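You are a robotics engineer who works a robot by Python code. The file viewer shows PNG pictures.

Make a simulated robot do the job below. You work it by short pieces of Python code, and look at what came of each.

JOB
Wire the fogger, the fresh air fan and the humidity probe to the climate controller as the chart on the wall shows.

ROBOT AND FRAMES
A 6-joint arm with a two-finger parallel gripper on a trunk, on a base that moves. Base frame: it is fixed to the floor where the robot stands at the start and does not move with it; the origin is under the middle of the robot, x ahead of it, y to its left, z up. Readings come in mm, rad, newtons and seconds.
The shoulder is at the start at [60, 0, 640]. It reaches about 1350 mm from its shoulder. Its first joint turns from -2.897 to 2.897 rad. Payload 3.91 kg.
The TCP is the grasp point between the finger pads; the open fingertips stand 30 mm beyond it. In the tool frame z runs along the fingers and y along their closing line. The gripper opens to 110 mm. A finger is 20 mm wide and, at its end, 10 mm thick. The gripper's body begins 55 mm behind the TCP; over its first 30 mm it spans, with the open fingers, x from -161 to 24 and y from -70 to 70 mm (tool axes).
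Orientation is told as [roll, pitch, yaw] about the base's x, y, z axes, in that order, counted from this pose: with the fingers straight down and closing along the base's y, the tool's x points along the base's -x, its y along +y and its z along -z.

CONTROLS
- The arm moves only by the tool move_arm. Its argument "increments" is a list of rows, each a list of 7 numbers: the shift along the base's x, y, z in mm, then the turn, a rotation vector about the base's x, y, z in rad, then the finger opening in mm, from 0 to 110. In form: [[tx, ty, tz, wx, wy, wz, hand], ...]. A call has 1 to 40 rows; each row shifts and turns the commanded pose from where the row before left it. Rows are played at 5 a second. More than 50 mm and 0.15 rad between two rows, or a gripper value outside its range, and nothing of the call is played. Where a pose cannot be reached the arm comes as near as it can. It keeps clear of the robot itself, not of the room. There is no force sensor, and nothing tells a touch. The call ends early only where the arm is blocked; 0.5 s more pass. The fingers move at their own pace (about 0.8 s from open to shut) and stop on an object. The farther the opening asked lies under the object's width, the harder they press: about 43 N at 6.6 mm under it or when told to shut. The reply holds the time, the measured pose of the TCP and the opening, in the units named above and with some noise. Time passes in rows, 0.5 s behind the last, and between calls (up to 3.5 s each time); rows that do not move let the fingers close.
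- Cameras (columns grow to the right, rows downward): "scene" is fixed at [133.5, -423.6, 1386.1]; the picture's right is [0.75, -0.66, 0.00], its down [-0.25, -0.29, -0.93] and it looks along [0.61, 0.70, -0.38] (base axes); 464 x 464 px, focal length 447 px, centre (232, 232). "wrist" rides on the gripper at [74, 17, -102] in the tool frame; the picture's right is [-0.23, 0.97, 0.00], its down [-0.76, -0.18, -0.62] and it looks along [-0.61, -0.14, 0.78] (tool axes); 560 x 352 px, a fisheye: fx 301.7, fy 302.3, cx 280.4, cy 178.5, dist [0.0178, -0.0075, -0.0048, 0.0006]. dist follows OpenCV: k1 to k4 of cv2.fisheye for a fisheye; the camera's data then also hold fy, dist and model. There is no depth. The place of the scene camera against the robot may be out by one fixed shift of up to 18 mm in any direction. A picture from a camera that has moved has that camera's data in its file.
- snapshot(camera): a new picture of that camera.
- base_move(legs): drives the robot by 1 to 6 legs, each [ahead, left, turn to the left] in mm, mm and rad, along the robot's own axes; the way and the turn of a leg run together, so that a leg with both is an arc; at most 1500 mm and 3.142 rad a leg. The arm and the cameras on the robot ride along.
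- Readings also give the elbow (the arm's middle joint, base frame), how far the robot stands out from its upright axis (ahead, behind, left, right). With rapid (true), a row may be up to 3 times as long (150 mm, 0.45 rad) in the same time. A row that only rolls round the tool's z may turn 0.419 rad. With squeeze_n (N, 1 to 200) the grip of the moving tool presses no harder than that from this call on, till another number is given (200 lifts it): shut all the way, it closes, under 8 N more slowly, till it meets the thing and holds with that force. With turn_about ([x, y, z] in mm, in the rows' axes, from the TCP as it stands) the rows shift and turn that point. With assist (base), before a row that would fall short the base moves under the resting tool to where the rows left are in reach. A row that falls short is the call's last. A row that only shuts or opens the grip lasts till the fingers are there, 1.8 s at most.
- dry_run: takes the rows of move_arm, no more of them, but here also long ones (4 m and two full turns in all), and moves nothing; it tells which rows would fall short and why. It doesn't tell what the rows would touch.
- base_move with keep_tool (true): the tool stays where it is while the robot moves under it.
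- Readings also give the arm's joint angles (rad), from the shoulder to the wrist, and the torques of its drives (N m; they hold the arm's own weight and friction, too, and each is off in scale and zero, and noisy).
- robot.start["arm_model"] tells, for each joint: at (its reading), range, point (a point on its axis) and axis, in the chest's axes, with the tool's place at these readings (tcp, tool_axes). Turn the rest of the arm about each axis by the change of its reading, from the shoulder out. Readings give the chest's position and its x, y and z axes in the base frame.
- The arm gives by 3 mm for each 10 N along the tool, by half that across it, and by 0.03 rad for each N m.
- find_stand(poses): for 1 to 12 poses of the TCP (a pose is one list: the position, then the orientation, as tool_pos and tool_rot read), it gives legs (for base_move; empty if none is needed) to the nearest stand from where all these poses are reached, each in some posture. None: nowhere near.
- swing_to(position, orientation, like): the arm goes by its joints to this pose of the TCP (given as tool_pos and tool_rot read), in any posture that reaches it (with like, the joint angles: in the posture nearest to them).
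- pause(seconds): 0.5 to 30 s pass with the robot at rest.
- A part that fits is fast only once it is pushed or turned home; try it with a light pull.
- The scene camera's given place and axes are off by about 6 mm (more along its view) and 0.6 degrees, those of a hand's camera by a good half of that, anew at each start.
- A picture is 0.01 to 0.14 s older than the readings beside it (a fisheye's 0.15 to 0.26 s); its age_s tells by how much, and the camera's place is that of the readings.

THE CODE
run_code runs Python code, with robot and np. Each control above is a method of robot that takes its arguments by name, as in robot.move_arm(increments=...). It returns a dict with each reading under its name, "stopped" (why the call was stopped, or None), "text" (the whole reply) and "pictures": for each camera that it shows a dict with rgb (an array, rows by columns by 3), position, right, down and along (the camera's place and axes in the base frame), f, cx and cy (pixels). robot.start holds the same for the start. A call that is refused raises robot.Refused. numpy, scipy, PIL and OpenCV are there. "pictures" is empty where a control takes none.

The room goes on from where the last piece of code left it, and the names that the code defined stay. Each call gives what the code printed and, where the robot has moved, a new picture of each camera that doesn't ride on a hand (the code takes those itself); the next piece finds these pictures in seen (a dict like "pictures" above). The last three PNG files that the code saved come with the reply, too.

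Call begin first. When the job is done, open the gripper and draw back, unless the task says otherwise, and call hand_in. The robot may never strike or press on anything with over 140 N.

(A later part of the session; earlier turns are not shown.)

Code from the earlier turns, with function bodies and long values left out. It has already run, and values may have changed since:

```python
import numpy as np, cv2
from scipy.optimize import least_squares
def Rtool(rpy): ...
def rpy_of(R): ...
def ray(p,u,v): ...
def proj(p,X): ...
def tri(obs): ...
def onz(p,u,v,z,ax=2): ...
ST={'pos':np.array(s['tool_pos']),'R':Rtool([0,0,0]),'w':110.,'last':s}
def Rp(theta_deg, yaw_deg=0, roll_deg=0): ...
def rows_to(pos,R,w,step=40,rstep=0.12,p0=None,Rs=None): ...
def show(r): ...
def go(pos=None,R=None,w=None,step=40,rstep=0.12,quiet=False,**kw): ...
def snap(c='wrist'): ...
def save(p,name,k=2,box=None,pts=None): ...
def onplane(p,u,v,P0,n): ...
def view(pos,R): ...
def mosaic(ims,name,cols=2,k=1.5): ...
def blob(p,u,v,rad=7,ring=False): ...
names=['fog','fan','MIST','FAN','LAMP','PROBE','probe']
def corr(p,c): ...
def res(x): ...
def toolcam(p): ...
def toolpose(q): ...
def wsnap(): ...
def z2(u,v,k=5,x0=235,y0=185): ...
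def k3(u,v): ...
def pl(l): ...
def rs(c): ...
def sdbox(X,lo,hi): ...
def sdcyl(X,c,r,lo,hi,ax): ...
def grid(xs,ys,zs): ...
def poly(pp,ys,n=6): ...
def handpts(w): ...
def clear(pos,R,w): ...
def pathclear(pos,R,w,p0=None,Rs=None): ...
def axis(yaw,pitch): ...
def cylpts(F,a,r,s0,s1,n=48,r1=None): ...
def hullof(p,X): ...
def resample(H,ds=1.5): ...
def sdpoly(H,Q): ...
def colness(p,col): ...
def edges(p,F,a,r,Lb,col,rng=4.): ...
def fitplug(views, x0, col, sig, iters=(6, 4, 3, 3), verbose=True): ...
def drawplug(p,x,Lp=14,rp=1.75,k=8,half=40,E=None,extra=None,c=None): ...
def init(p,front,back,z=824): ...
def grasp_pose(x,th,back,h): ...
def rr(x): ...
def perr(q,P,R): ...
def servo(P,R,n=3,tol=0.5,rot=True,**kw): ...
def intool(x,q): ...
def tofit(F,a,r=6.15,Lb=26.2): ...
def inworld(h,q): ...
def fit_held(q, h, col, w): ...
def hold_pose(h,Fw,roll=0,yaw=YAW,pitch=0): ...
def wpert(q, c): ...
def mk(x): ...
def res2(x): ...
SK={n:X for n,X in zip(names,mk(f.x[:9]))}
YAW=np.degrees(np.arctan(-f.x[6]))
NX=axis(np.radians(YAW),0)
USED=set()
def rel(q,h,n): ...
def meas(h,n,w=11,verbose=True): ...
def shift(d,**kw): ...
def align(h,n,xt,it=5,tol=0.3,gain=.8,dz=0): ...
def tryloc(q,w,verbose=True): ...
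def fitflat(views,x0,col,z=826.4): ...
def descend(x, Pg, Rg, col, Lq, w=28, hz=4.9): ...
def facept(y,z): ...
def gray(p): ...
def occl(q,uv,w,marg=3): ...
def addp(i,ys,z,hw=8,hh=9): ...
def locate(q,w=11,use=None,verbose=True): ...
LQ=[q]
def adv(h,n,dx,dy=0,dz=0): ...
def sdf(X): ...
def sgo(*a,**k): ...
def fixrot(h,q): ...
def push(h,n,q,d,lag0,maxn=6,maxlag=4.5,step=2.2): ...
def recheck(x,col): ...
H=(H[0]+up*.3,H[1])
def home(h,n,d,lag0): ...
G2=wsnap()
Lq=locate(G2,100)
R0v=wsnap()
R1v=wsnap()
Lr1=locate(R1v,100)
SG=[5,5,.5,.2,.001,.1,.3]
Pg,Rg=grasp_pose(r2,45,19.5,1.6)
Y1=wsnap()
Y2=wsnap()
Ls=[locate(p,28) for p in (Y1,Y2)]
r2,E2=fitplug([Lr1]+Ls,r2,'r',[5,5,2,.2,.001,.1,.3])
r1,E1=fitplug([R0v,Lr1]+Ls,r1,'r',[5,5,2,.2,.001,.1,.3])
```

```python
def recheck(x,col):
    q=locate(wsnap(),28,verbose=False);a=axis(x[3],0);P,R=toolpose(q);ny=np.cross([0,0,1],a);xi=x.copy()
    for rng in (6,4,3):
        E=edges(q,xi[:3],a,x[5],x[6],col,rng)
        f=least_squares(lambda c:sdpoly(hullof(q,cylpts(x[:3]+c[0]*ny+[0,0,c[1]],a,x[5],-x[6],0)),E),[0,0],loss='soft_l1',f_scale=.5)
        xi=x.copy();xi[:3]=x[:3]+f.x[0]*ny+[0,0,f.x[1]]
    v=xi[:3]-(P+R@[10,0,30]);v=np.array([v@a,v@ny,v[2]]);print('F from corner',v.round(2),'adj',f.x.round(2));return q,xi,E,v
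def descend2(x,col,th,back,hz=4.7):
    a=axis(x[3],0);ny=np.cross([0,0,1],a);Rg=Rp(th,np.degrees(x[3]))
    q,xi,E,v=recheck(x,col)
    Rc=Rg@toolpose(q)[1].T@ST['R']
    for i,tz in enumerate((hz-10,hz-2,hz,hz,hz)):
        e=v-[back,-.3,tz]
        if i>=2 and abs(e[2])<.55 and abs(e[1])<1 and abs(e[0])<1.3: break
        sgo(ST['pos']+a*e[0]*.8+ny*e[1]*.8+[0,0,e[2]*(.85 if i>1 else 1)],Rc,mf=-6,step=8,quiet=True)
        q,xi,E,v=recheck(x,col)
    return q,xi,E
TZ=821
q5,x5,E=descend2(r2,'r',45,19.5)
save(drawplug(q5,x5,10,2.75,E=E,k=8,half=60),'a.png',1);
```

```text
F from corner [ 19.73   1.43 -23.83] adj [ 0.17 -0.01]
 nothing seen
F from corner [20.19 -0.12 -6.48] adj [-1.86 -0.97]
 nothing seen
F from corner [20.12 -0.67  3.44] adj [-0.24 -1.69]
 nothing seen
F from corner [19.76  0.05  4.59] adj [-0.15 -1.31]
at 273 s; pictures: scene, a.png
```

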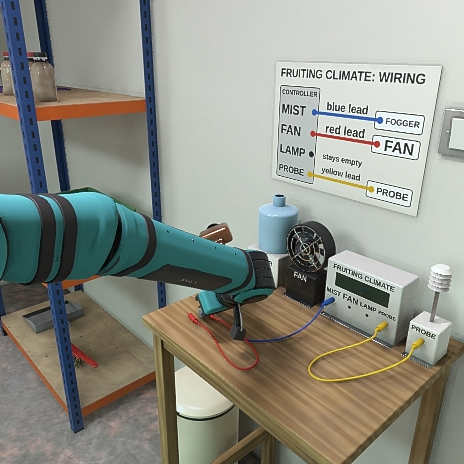

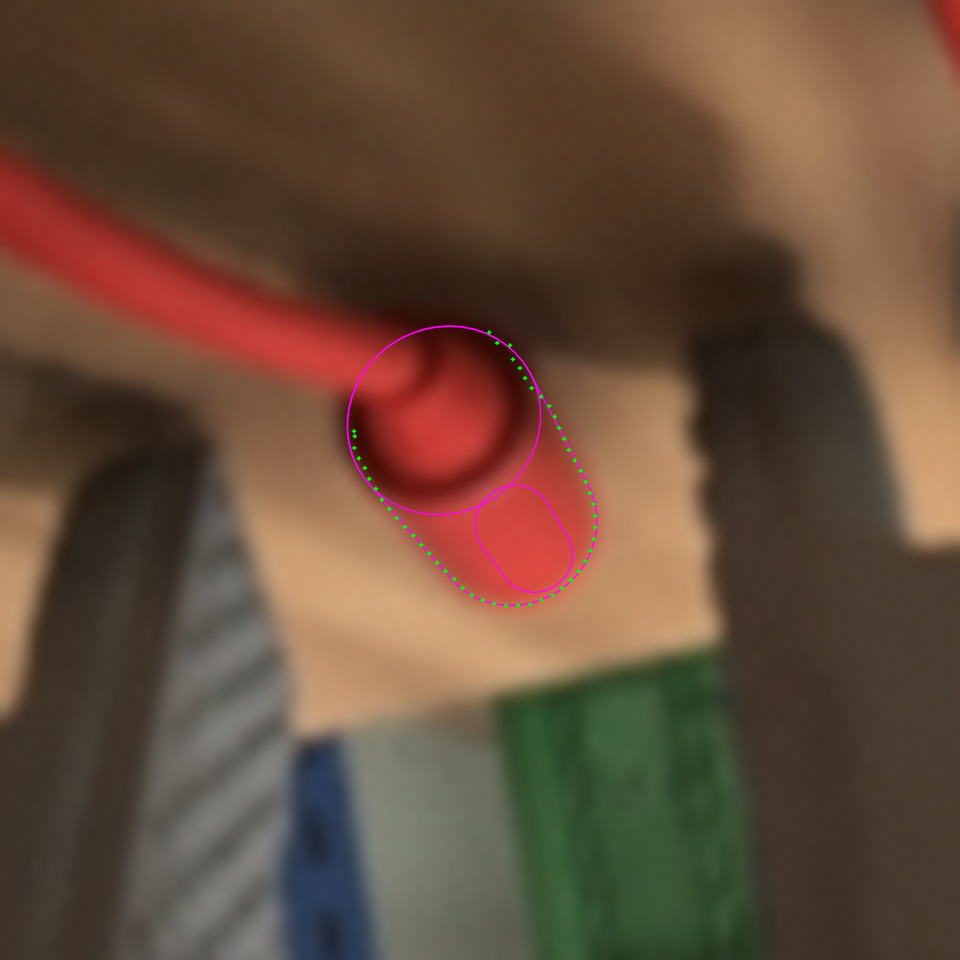

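```python
h5=intool(x5,q5);print(h5)
go(w=16);r=go(w=0)
go(ST['pos']+[0,0,25],step=8);C7=wsnap()
h5=(h5[0],h5[1]*[1,0,1]);Hf,E=fit_held(C7,h5,'r',11)
H=(np.array([h5[0][0],-0.35,h5[0][2]]),h5[1])
P,R=hold_pose(H,[715,235,890],yaw=50);sgo(P,R,step=15,rstep=.08)
P,R=hold_pose(H,[770,130,890],yaw=15);sgo(P,R,step=15,rstep=.08)
P,R=hold_pose(H,[795,56,885]);sgo(P,R,step=15,rstep=.08)
P,R=hold_pose(H,SK['FAN']-NX*50+[0,6,0]);sgo(P,R,step=15,rstep=.08)
D1=wsnap();H2,E2=fit_held(D1,H,'r',11)
q=locate(D1);print(rel(q,H,'FAN'))
save(D1,'a.png',3,pts=proj(q,[SK[n] for n in names]))
mosaic([drawplug(toolcam(C7),tofit(*H),10,2.75,E=E),drawplug(toolcam(D1),tofit(*H),10,2.75,E=E2)],'m.png',2,1);
```

```text
(array([-7.205,  0.223, 40.744]), array([-0.706,  0.008,  0.708]))
t 273.7 pos [658.6, 262.0, 850.6] rot [0.003, -0.787, 1.398] w 15.9 stopped None | cmd [660.1 266.2 849.7] q [-0.204, 0.065, 0.0, 2.025, 0.937, 0.958, -1.726]
t 274.3 pos [658.7, 260.8, 850.1] rot [-0.002, -0.796, 1.406] w 10.4 stopped None | cmd [660.1 266.2 849.7] q [-0.201, 0.065, 0.0, 2.028, 0.949, 0.958, -1.74]
t 275.7 pos [658.1, 261.8, 875.3] rot [-0.001, -0.793, 1.402] w 10.4 stopped None | cmd [660.1 266.2 874.7] q [-0.202, 0.047, 0.0, 1.997, 0.922, 0.984, -1.691]
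held shift [-0.291  0.042] rms 0.79 31
t 278.2 pos [692.5, 205.6, 914.8] rot [0.002, -0.781, 0.874] w 10.4 stopped None | cmd [692.9 209.2 913.7] q [-0.173, -0.038, 0.0, 2.014, 0.805, 0.686, -1.216]
t 280.6 pos [735.0, 116.5, 914.2] rot [0.008, -0.78, 0.259] w 10.4 stopped None | cmd [737.1 121.6 913.7] q [-0.145, -0.049, 0.0, 2.023, 0.232, 0.398, -0.297]
t 282.0 pos [758.6, 50.6, 911.5] rot [0.013, -0.78, 0.018] w 10.4 stopped None | cmd [761.1  55.5 908.7] q [-0.082, -0.023, 0.0, 2.002, -0.089, 0.38, 0.129]
t 283.4 pos [789.1, 51.3, 888.7] rot [0.013, -0.78, 0.018] w 10.4 stopped None | cmd [791.5  55.8 888.8] q [-0.08, 0.037, 0.0, 1.976, -0.094, 0.346, 0.133]
held shift [-0.275 -0.937] rms 0.85 31
 loc ['fan', 207, 193, 179, 108, 95, -40, -50, -96] [ 0.19 -1.3   0.69] [-0.9 -0.2 -0.1] res [-0.1  0.1 -0.1  0.1 -0.1 -0.2 -0.  -1.1  0.1  0.8 -0.   0.  -0.2  0.3 -0.2  0.1  0.3 -0.1]
(array([-54.258,  -0.406,   1.389]), array([ 1.   ,  0.001, -0.006]))
at 284 s; pictures: scene, a.png, m.png
```

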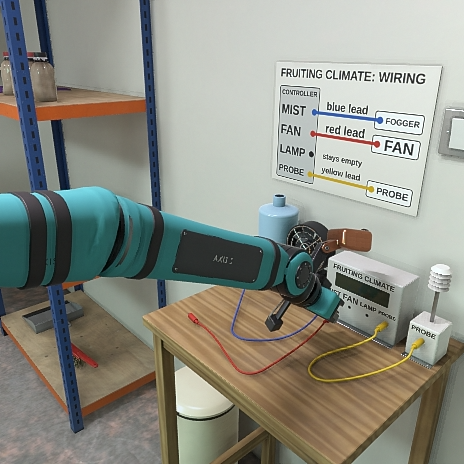

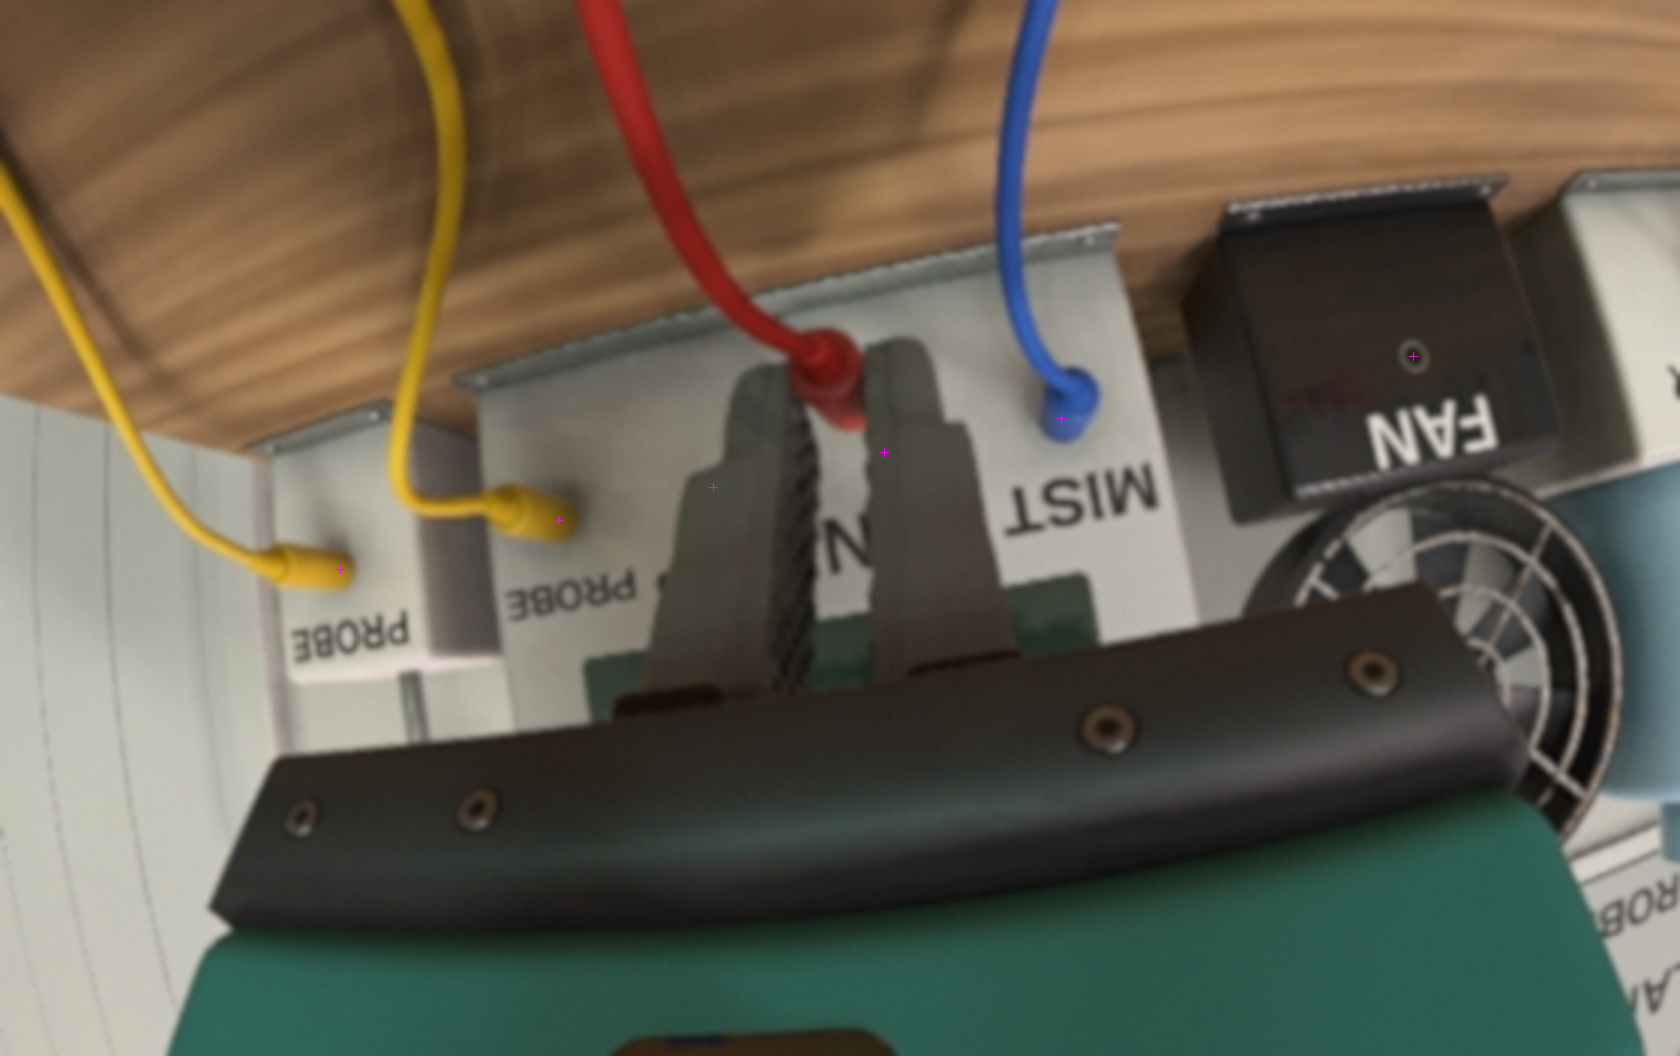

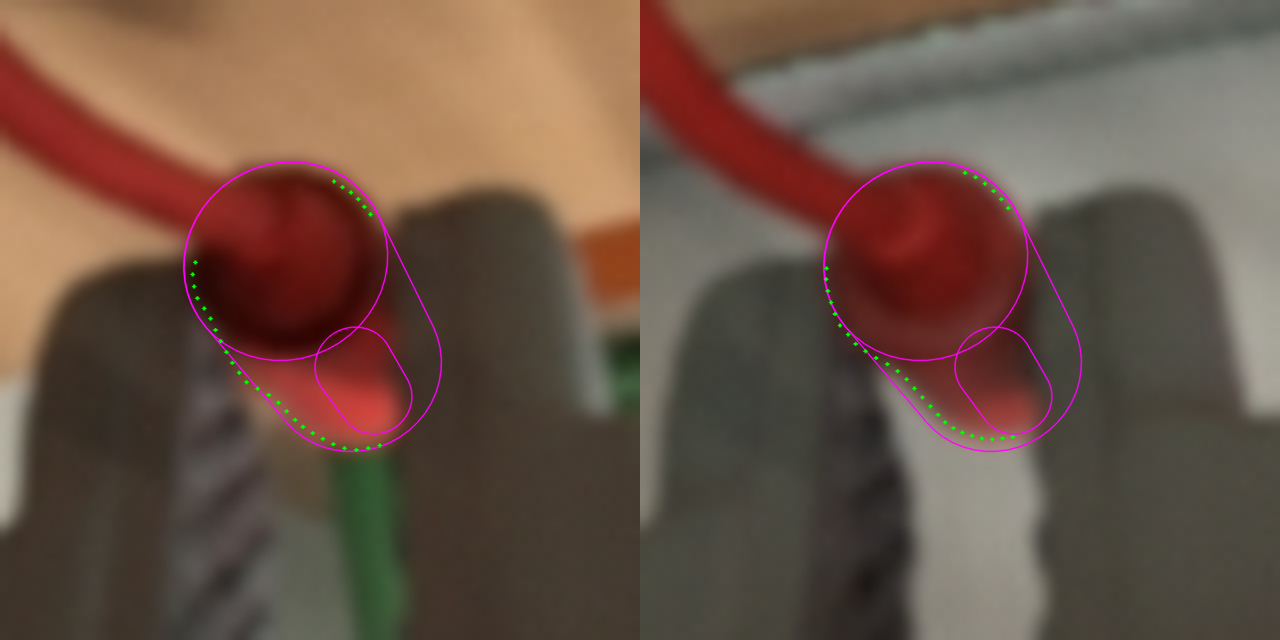

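```python
up=np.cross(H[1],[0,1,0]);up*=-np.sign(up[2])
H=(H[0]-up*.3,H[1])
def feed(H,n,q,col,x0):
    fixrot(H,q)
    d=rel(q,H,n)[0]
    shift([x0-8-d[0],-d[1],-d[2]],step=10)
    q,d=align(H,n,x0,it=4,tol=.35);LQ[0]=q
    print(clear(*toolpose(q),11))
    for i in range(3):
        q,d=adv(H,n,2.5,-d[1]*.6,-d[2]*.6)
        if i==1: lag0=(ST['pos']-toolpose(q)[0])@NX
    for i in range(2):
        q,d=adv(H,n,2.2,0,0)
        if (ST['pos']-toolpose(q)[0])@NX-lag0>3: break
    H3,E=fit_held(q,H,col,11)
    save(drawplug(q,inworld(H,q),10,2.75,E=E,half=60,extra=[hullof(q,cylpts(SK[n],NX,3.2,0,.1))]),'a.png',1)
    return q,d,lag0
q,d,lag0=feed(H,'FAN',q,'r',-17)
```

```text
FAN rel [-24.14  -0.78   0.06] yaw 0.06 pitch 0.03 cmd [820.6  56.9 887.5]
FAN rel [-17.38  -0.26  -0.04] yaw 0.10 pitch -0.06 cmd [827.8  57.7 887.5]
{'finger': (21.1, 'ctrl'), 'body': (60.6, 'ctrl'), 'brown': (57.4, 'ctrl'), 'cam': (78.0, 'table'), 'wrist': (112.9, 'ctrl')}
FAN rel [-14.33  -0.78   0.55] lag [ 3.3  8.1 -2.1] yaw 0.14 pitch 0.07 tq [0.38, -43.1, -0.61, -27.88, -0.17, -0.74, 0.0] w 10.4 (57.5, 'ctrl')
FAN rel [-12.1   -0.01  -0.08] lag [ 3.5  7.8 -1.9] yaw 0.10 pitch -0.04 tq [-0.56, -42.93, -0.25, -28.48, -0.03, -0.7, -0.02] w 10.4 (57.7, 'ctrl')
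FAN rel [-9.64  0.09 -0.15] lag [ 3.5  7.7 -1.7] yaw 0.08 pitch -0.00 tq [0.0, -42.58, -0.94, -27.6, -0.19, -0.83, 0.05] w 10.4 (57.4, 'ctrl')
FAN rel [-8.2   0.08 -0.16] lag [ 4.2  7.7 -1.8] yaw 0.08 pitch -0.15 tq [0.17, -42.04, -0.32, -29.09, -0.2, -1.05, -0.03] w 10.4 (57.3, 'ctrl')
FAN rel [-6.53  0.06 -0.13] lag [ 4.8  7.7 -1.9] yaw 0.07 pitch -0.19 tq [-0.56, -41.1, -0.83, -30.31, -0.08, -1.31, -0.11] w 10.4 (57.3, 'ctrl')
held shift [0.155 0.386] rms 0.29 31
at 293 s; pictures: scene, a.png
```

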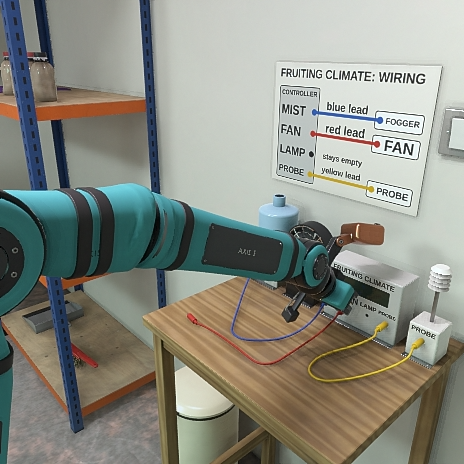

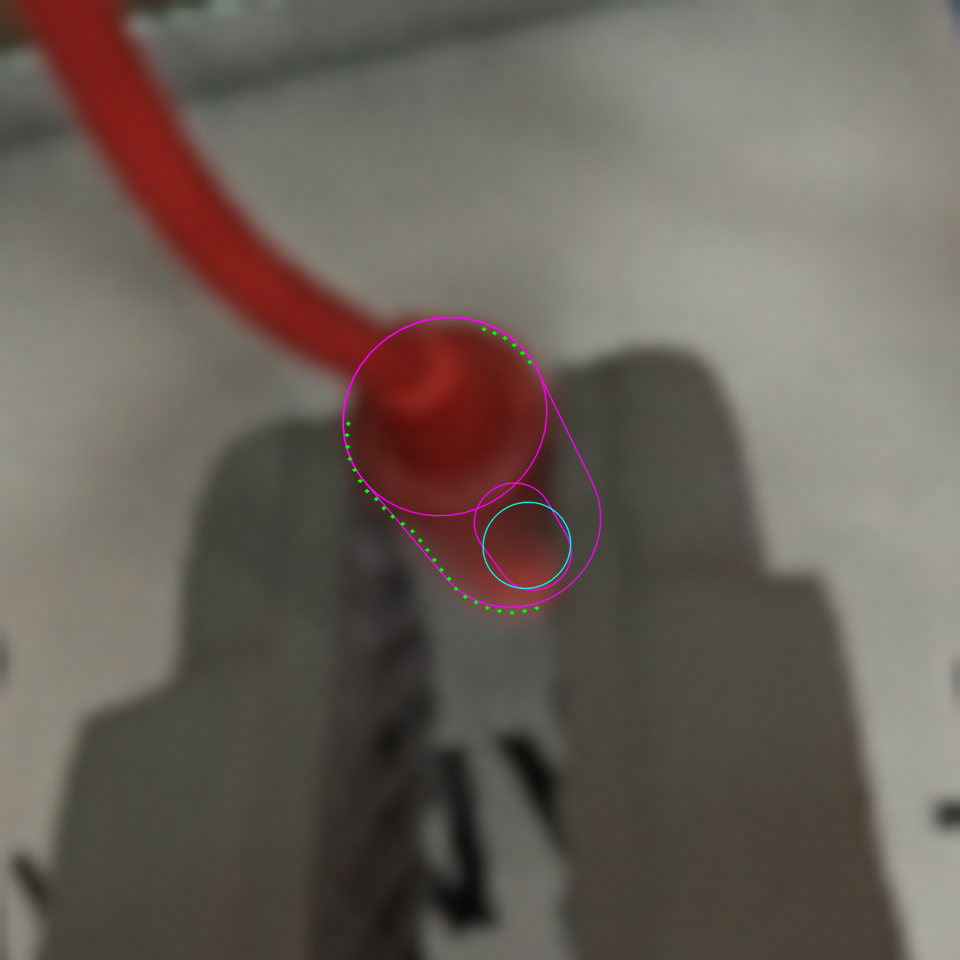

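```python
q,d,ok=home(H,'FAN',d,lag0)
```

```text
FAN rel [-5.75 -0.04 -0.13] lag [ 5.7  7.8 -1.9] yaw 0.08 pitch -0.27 tq [-0.46, -39.86, -0.11, -31.42, -0.08, -1.44, -0.07] w 10.4 (57.3, 'ctrl')
FAN rel [-4.66 -0.13 -0.11] lag [ 6.3  7.9 -2.1] yaw 0.04 pitch -0.57 tq [-0.52, -38.95, -0.02, -32.98, -0.13, -1.99, -0.17] w 10.4 (57.3, 'ctrl')
FAN rel [-2.07 -0.13 -0.17] lag [ 5.6  7.9 -2. ] yaw 0.05 pitch -0.42 tq [-0.46, -39.46, -0.19, -30.73, -0.05, -1.5, -0.03] w 10.4 (57.2, 'ctrl')
FAN rel [-0.84 -0.14 -0.2 ] lag [ 6.2  8.  -1.9] yaw 0.17 pitch -0.33 tq [0.86, -38.65, -0.39, -29.96, -0.22, -1.45, -0.02] w 10.4 (57.2, 'ctrl')
FAN rel [-0.42 -0.14 -0.25] lag [ 7.5  8.  -2. ] yaw 0.18 pitch -0.54 tq [0.62, -38.08, 0.06, -33.51, -0.42, -2.05, 0.06] w 10.4 (57.2, 'ctrl')
FAN rel [-0.45 -0.12 -0.25] lag [ 9.2  7.9 -2.2] yaw 0.13 pitch -0.87 tq [0.87, -36.88, -1.26, -37.42, -0.36, -3.08, -0.03] w 10.4 (57.0, 'ctrl')
FAN rel [-0.4  -0.08 -0.33] lag [ 1.6  7.8 -1.5] yaw 0.03 pitch 0.09 tq [-0.46, -42.35, -0.77, -26.8, -0.13, -0.41, 0.04] w 10.4 (57.0, 'ctrl')
FAN rel [-0.42 -0.1  -0.31] lag [ 3.5  7.9 -1.7] yaw 0.06 pitch -0.23 tq [-0.17, -45.33, -0.51, -30.26, -0.09, -1.18, 0.02] w 10.4 (57.2, 'ctrl')
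at 301 s; pictures: scene
```

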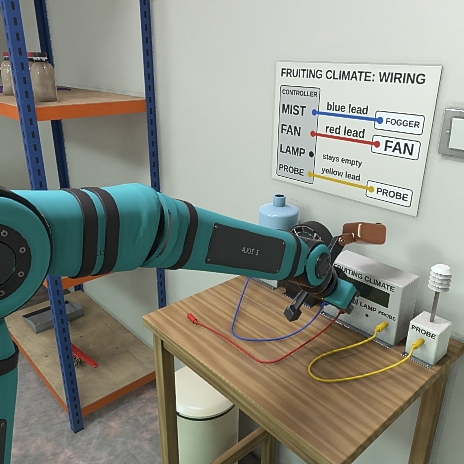

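```python
go(w=28);go()
go(ST['pos']+[-8,0,14],step=8)
USED.add('FAN')
sgo(ST['pos']+[-25,0,30],step=12,mf=0)
sgo([760,120,935],Rp(35,-20),w=100);G2=wsnap();Lq=locate(G2,100)
save(drawplug(Lq,tofit(SK['FAN'],NX),0.1,2.75),'a.png',1)
sgo([660,200,945],Rp(15,20))
sgo([620,270,900],Rp(10,40));R1v=wsnap();Lr1=locate(R1v,100)
save(R1v,'b.png',3,pts=proj(Lr1,r1[:3]));
```

```text
t 301.5 pos [844.3, 54.2, 887.7] rot [0.011, -0.788, 0.018] w 28.5 stopped None | cmd [844.5  58.8 887.2] q [-0.077, 0.124, 0.0, 1.876, -0.089, 0.353, 0.124]
t 301.8 pos [843.9, 54.3, 887.5] rot [0.011, -0.788, 0.018] w 28.5 stopped None | cmd [844.5  58.8 887.2] q [-0.077, 0.124, 0.0, 1.878, -0.089, 0.351, 0.126]
t 302.9 pos [835.0, 52.2, 902.1] rot [0.013, -0.788, 0.018] w 28.5 stopped None | cmd [836.5  58.8 901.2] q [-0.077, 0.103, 0.0, 1.878, -0.084, 0.372, 0.119]
t 304.4 pos [810.3, 52.1, 931.7] rot [0.011, -0.788, 0.018] w 28.5 stopped None | cmd [811.5  58.8 931.2] q [-0.08, 0.049, 0.0, 1.885, -0.08, 0.419, 0.117]
t 305.8 pos [759.1, 113.5, 935.6] rot [0.007, -0.609, -0.358] w 100.2 stopped None | cmd [760. 120. 935.] q [-0.257, 0.038, 0.0, 1.843, -0.468, 0.792, 0.864]
 loc ['fan', 'LAMP', 289, 207, 193, 108, 95, 82, 63, 50, 38, 22, 8] [ 0.52 -1.09 -0.88] [-0.7  0.1  0.4] res [ 0.  -0.1  0.7 -0.5  0.1  0.1 -0.4 -0.1 -0.3 -0.3 -0.1  0.1 -0.2 -0.2 -0.3 -0.2 -0.1 -0.1  0.   0.4  0.   0.3  0.1  0.2  0.2  0.9]
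t 308.1 pos [657.7, 195.9, 945.7] rot [0.007, -0.26, 0.353] w 100.2 stopped None | cmd [660. 200. 945.] q [-0.312, -0.026, 0.0, 1.843, 0.017, 1.065, -0.047]
t 309.5 pos [618.4, 265.2, 899.3] rot [0.003, -0.168, 0.698] w 100.2 stopped None | cmd [620. 270. 900.] q [-0.428, 0.003, 0.0, 1.887, 0.054, 1.089, -0.291]
 loc [63] [-0.    0.62 -1.79] [0.5 0.6 0.4] res [ 0.5 -0.3]
at 310 s; pictures: scene, a.png, b.png
```

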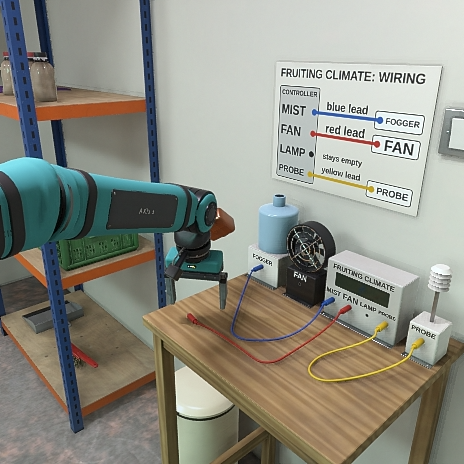

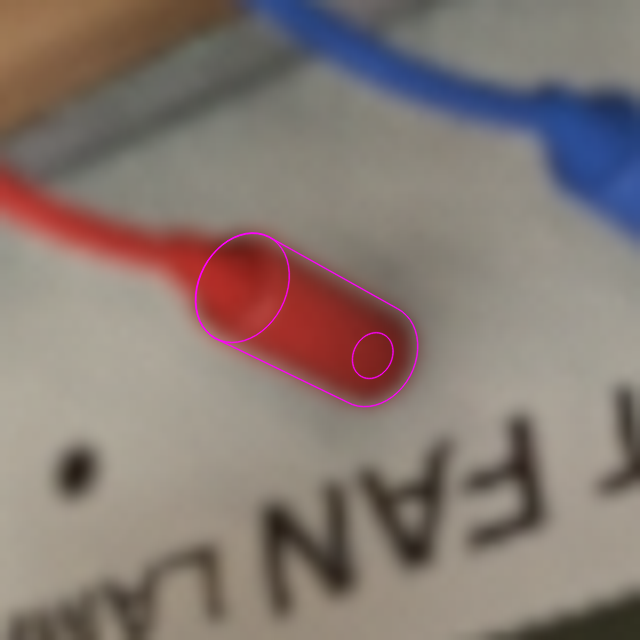

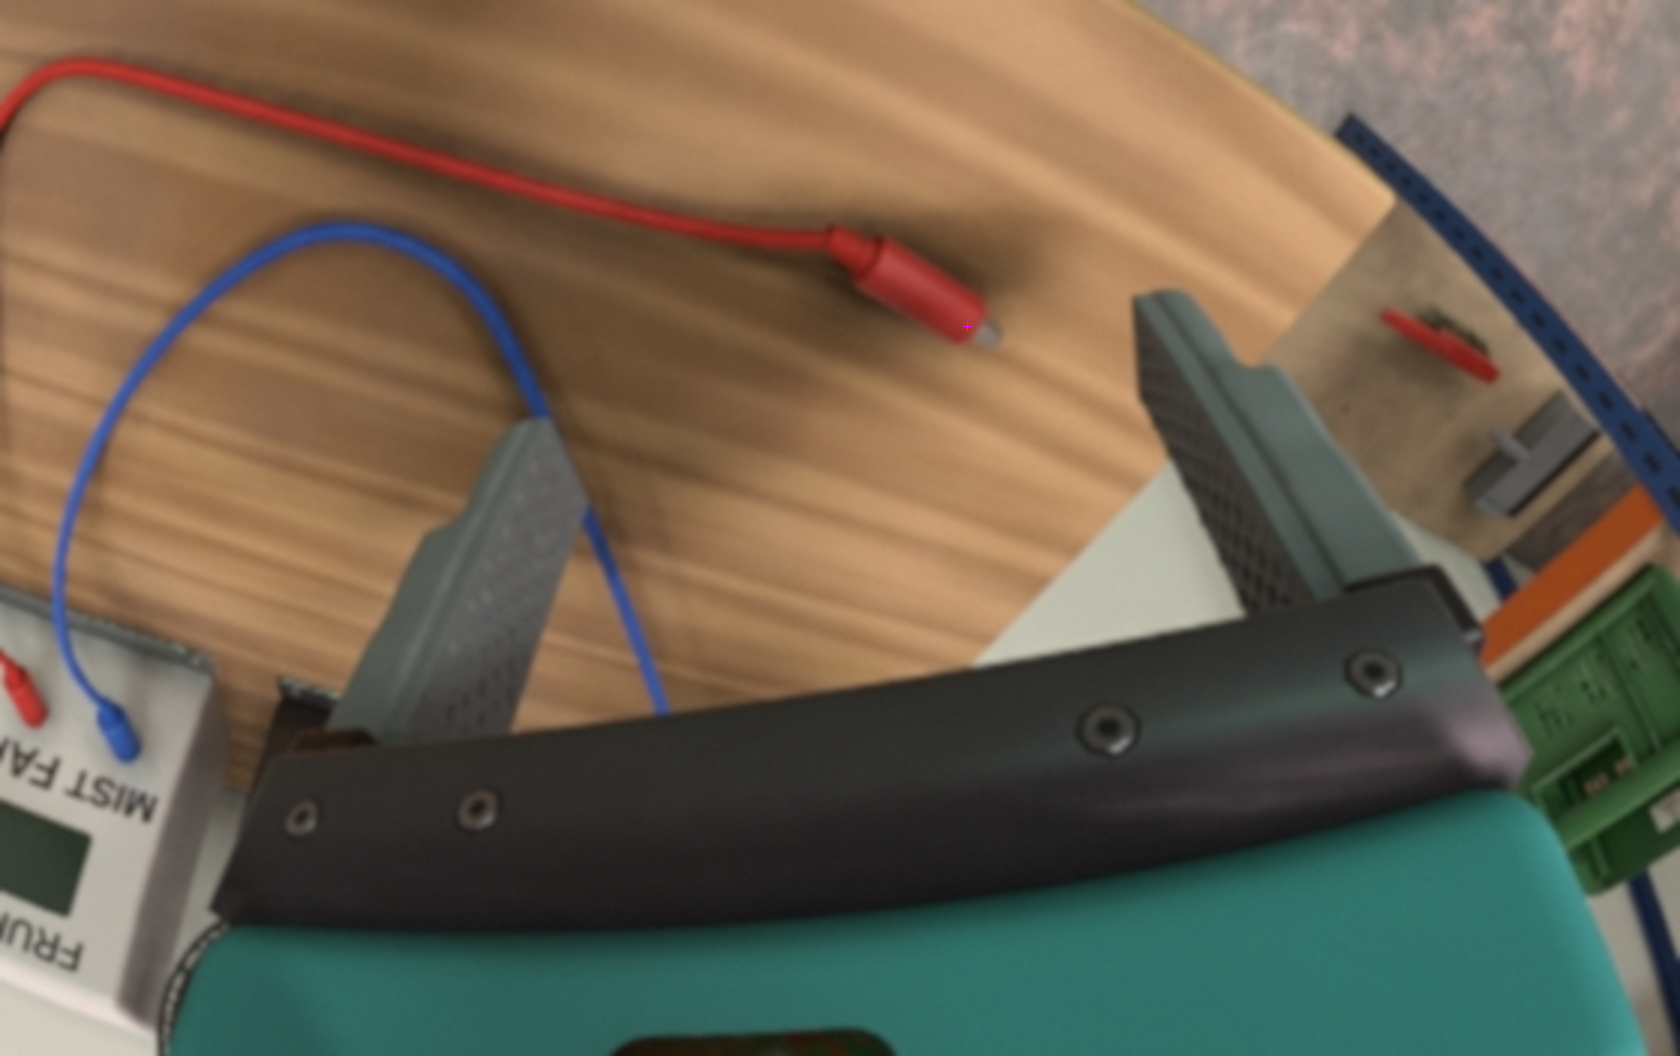

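```python
r1,E=fitplug([Lr1],r1,'r',[5,5,.3,.2,.001,.1,.3])
Pg,Rg=grasp_pose(r1,54,19,1.6)
sgo(Pg+[0,3,70],Rp(25,np.degrees(r1[3])),w=28);Y1=wsnap()
sgo(Pg+[2,5,32],Rg);Y2=wsnap()
Ls=[locate(p,28) for p in (Y1,Y2)]
r1,E1=fitplug([Lr1]+Ls,r1,'r',[5,5,2,.2,.001,.1,.3])
mosaic([drawplug(p,r1,10,2.75,k=6,E=e) for p,e in zip([Lr1]+Ls,E1)],'m.png',3,1);
q5,x5,E=descend2(r1,'r',54,19)
save(drawplug(q5,x5,10,2.75,E=E,k=8,half=60),'a.png',1);
```

```text
F [621.34 297.87 829.23] yaw 81.5 pitch 0.0 r 5.93 L 25.84 rms 0.20 [59]
t 311.8 pos [614.0, 257.1, 918.8] rot [0.006, -0.428, 1.421] w 28.3 stopped None | cmd [615.8 263.9 918.3] q [-0.311, -0.024, 0.0, 1.913, 0.436, 1.096, -1.285]
t 313.9 pos [615.3, 260.7, 880.3] rot [0.014, -0.937, 1.417] w 28.3 stopped None | cmd [617.8 265.9 880.3] q [-0.18, -0.01, 0.0, 2.096, 1.096, 1.033, -1.84]
 loc [300, 289] [-0.26  1.74  0.41] [ 0.1 -0.3  0.7] res [ 0.4  0.2 -0.   0.1]
 loc [340, 330, 310, 300, 289] [-0.4   0.52  2.61] [ 0.2 -0.7  0.5] res [ 0.3  0.2  0.3  0.1  0.2  0.3 -0.1 -0.1 -0.2 -0.1]
F [621.52 298.75 829.32] yaw 81.3 pitch 0.0 r 5.89 L 25.54 rms 0.68 [59, 50, 46]
F from corner [ 21.77  -0.63 -28.17] adj [0.5  0.48]
F from corner [18.87 -0.06 -5.39] adj [0.32 1.43]
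F from corner [18.19  0.29  2.39] adj [0.15 1.3 ]
F from corner [19.78  0.17  4.74] adj [0.3  1.49]
at 319 s; pictures: scene, m.png, a.png
```

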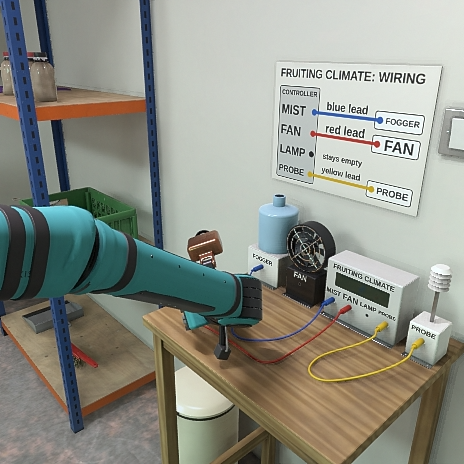

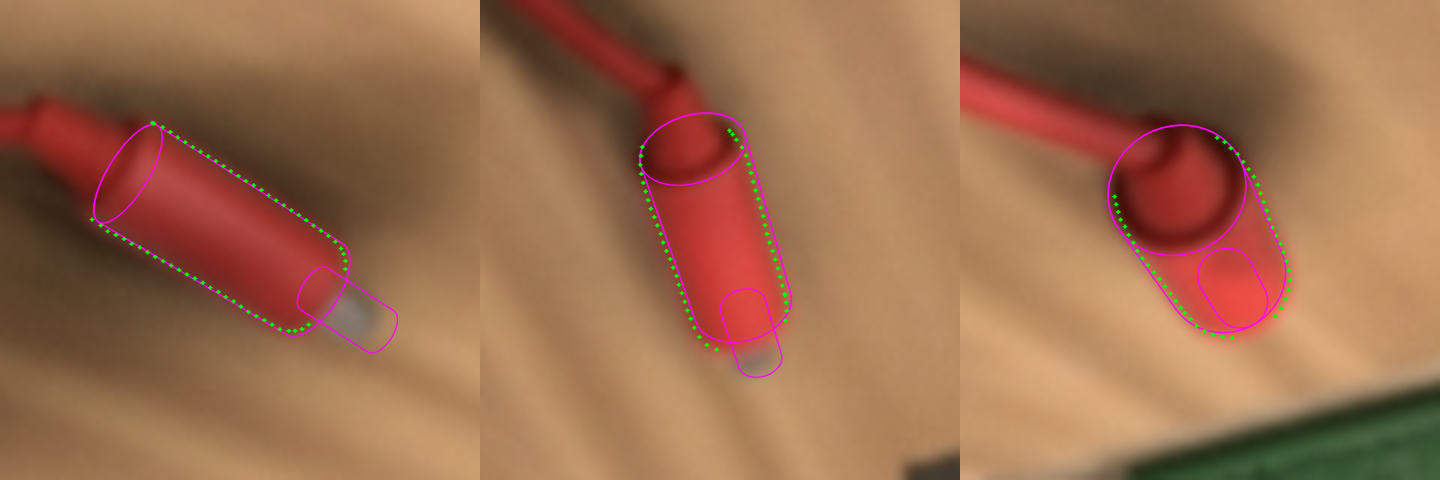

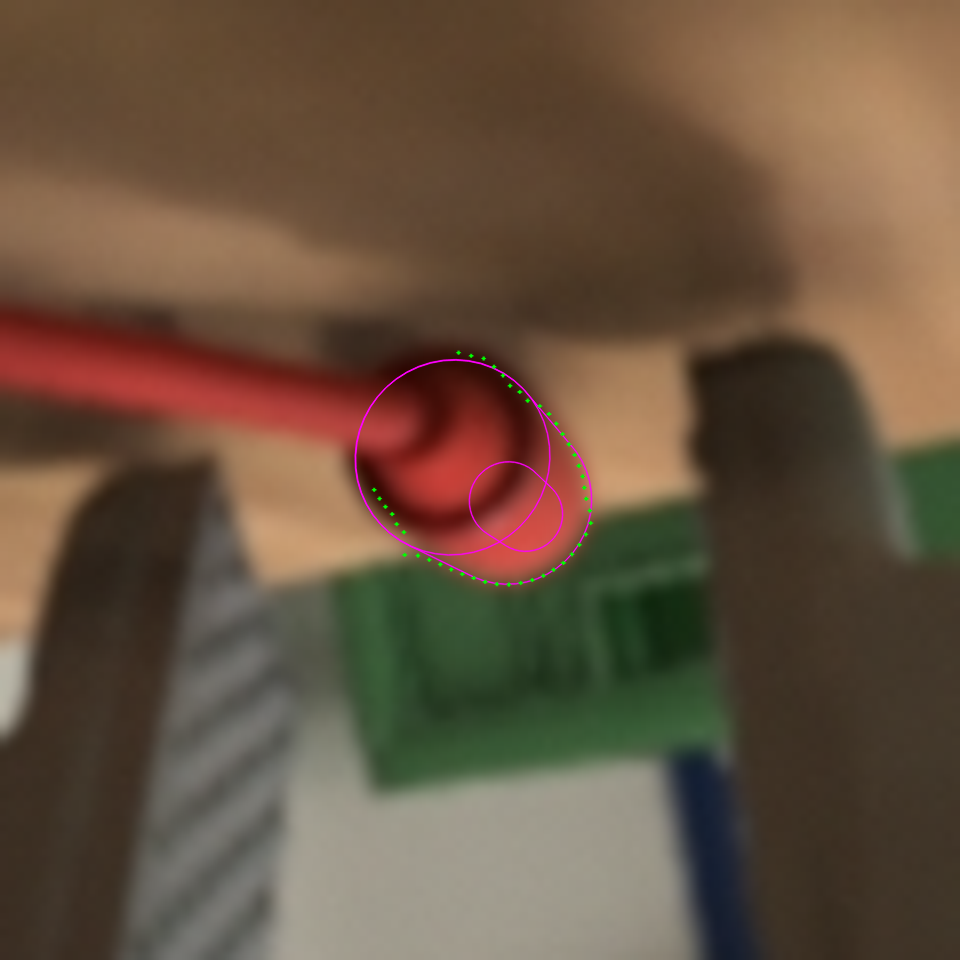

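```python
go(ST['pos']+axis(r1[3],0)*1.5,quiet=True);q5,x5,E,v=recheck(r1,'r')
h5=intool(x5,q5);print(h5)
go(w=16);r=go(w=0)
go(ST['pos']+[0,0,25],step=8);C7=wsnap()
h5=(h5[0],h5[1]*[1,0,1]);Hf,E=fit_held(C7,h5,'r',11)
H=(np.array([h5[0][0],-0.35,h5[0][2]]),h5[1])
P,R=hold_pose(H,[690,255,895],yaw=50);sgo(P,R,step=15,rstep=.08)
P,R=hold_pose(H,[760,205,895],yaw=YAW);sgo(P,R,step=10,rstep=.06)
P,R=hold_pose(H,SK['fan']-NX*48+[0,6,0]);sgo(P,R,step=15,rstep=.08)
D1=wsnap();H2,E2=fit_held(D1,H,'r',11)
q=locate(D1);print(rel(q,H,'fan'))
save(D1,'a.png',3,pts=proj(q,[SK[n] for n in names]))
mosaic([drawplug(toolcam(C7),tofit(*H),10,2.75,E=E),drawplug(toolcam(D1),tofit(*H),10,2.75,E=E2)],'m.png',2,1);
```

```text
F from corner [18.39  0.08  6.04] adj [0.21 1.44]
(array([-5.689,  0.165, 41.328]), array([-0.588,  0.005,  0.809]))
t 320.8 pos [616.4, 263.4, 847.6] rot [-0.005, -0.943, 1.417] w 15.9 stopped None | cmd [617.9 268.9 847.4] q [-0.187, 0.012, 0.0, 2.14, 1.15, 0.986, -1.916]
t 321.3 pos [616.6, 263.1, 847.4] rot [-0.002, -0.943, 1.417] w 10.9 stopped None | cmd [617.9 268.9 847.4] q [-0.185, 0.014, 0.0, 2.138, 1.15, 0.986, -1.916]
t 322.6 pos [616.7, 263.2, 872.0] rot [-0.001, -0.941, 1.417] w 10.9 stopped None | cmd [617.9 268.9 872.4] q [-0.185, -0.007, 0.0, 2.11, 1.121, 1.007, -1.862]
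held shift [ 0.399 -0.596] rms 0.37 27
t 325.0 pos [663.8, 221.1, 914.5] rot [0.017, -0.936, 0.861] w 10.9 stopped None | cmd [666.1 227.1 914.7] q [-0.185, -0.089, 0.0, 2.11, 1.096, 0.62, -1.457]
t 328.5 pos [720.0, 198.7, 914.3] rot [0.007, -0.937, 0.025] w 10.9 stopped None | cmd [723.2 204.5 914.7] q [-0.372, -0.051, 0.0, 2.072, -0.929, 0.342, 1.112]
t 330.0 pos [785.1, 190.8, 884.4] rot [0.008, -0.935, 0.025] w 10.9 stopped None | cmd [787.3 197.  885.4] q [-0.319, 0.065, 0.0, 2.004, -0.99, 0.276, 1.148]
held shift [-0.003 -1.002] rms 0.35 27
 loc [350, 340, 330, 310, 300, 289, 108, 95, 82, 63, 50, 38, 22, 8, 353] [-0.27 -0.09  0.46] [-0.8 -0.1  0. ] res [-0.1 -0.2 -0.  -0.1  0.  -0.1  0.2  0.1  0.1 -0.   0.   0.3 -0.1  0.6 -0.2 -0.2 -0.2 -0.2 -0.  -0.4  0.1  0.3  0.1  0.5 -0.  -0.2  0.1  0.1 -0.1
 -0.2]
(array([-50.347,  -2.032,   0.582]), array([ 1.   ,  0.005, -0.007]))
at 331 s; pictures: scene, a.png, m.png
```

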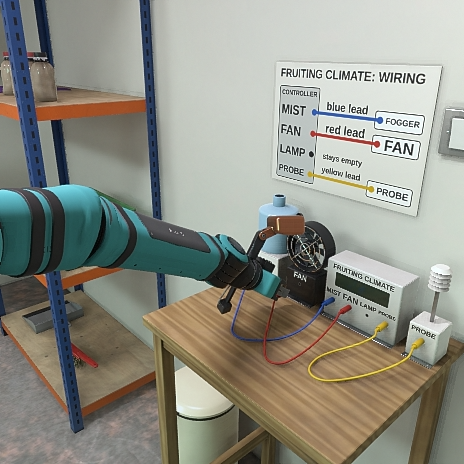

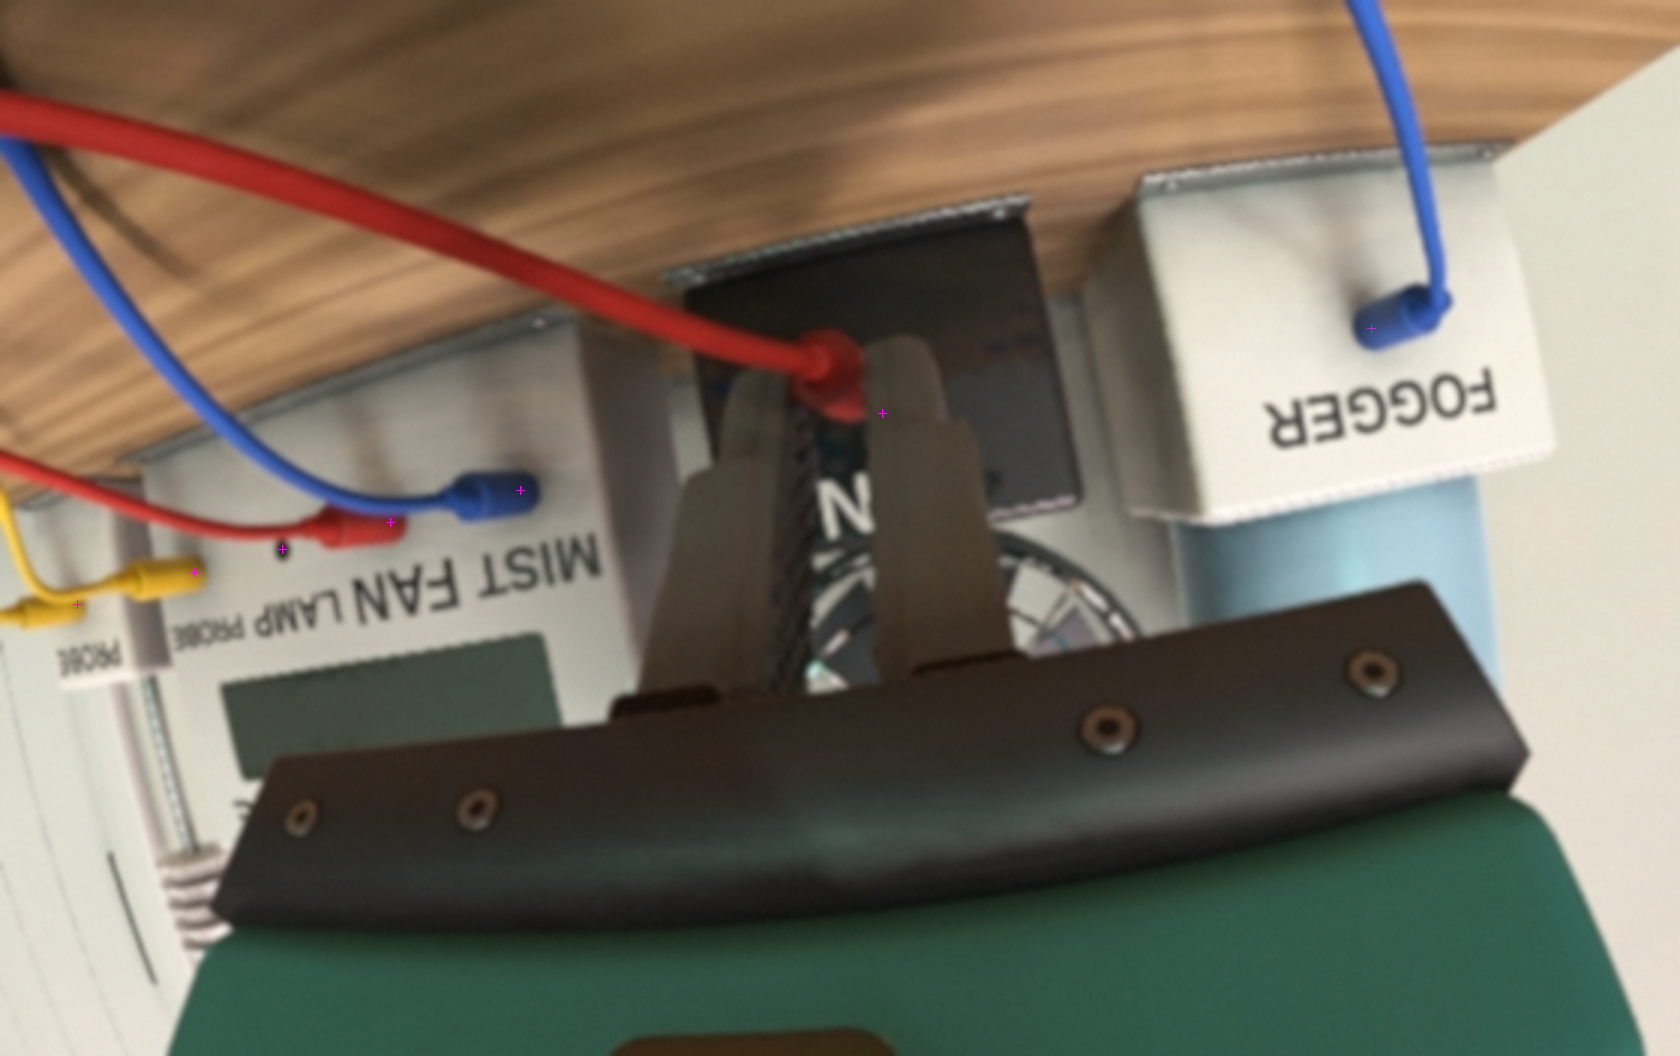

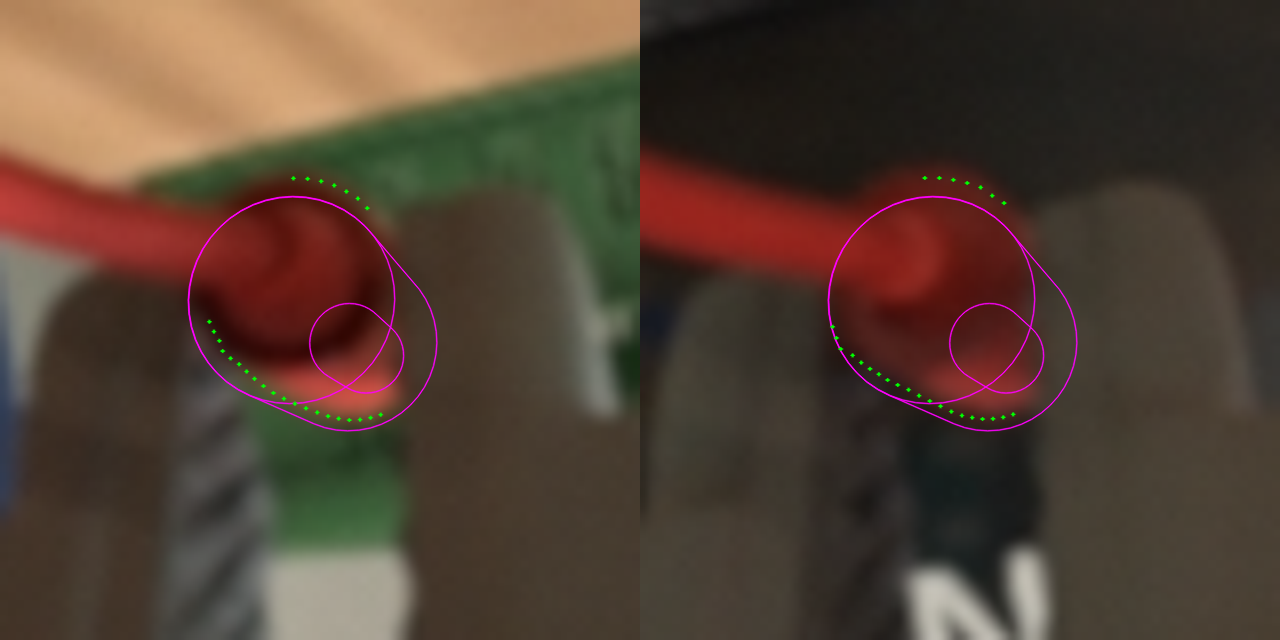

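```python
up=np.cross(H[1],[0,1,0]);up*=-np.sign(up[2])
H=(H[0]-up*.85,H[1])
q,d,lag0=feed(H,'fan',q,'r',-17)
```

```text
fan rel [-25.64  -0.06   0.63] yaw -0.18 pitch 0.14 cmd [812.4 199.8 885.4]
fan rel [-17.16   0.94   0.19] yaw -0.15 pitch 0.17 cmd [821.1 200.1 884.9]
fan rel [-17.57   0.15  -0.24] yaw -0.19 pitch 0.07 cmd [821.1 199.3 884.7]
{'finger': (23.8, 'fanb'), 'body': (77.6, 'table'), 'brown': (29.0, 'fan'), 'cam': (54.4, 'table'), 'wrist': (105.7, 'table')}
fan rel [-14.43  -0.05  -0.26] lag [ 3.   7.4 -0.9] yaw -0.18 pitch 0.25 tq [0.11, -44.25, -0.09, -28.33, -0.42, -0.28, -0.04] w 10.9 (26.5, 'fan')
fan rel [-11.93  -0.73  -0.32] lag [ 3.   8.2 -0.8] yaw -0.12 pitch 0.16 tq [-0.53, -43.93, -0.39, -27.64, -0.49, -0.29, 0.01] w 10.9 (23.9, 'fan')
fan rel [-10.28  -0.43   0.34] lag [ 3.8  8.3 -1.2] yaw -0.15 pitch 0.17 tq [-0.32, -44.93, -1.1, -27.32, -0.54, -0.17, 0.03] w 10.9 (21.2, 'fan')
fan rel [-8.7  -0.34  0.34] lag [ 4.4  8.1 -1.3] yaw -0.30 pitch 0.12 tq [-0.57, -43.74, -0.72, -29.64, -0.61, -0.53, 0.06] w 10.9 (20.0, 'fan')
fan rel [-6.86 -0.45  0.37] lag [ 4.8  8.2 -1.4] yaw -0.25 pitch 0.03 tq [-0.71, -43.09, -0.53, -30.61, -0.52, -0.8, 0.06] w 10.9 (18.3, 'fan')
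held shift [0.219 0.197] rms 1.03 27
at 340 s; pictures: scene, a.png
```

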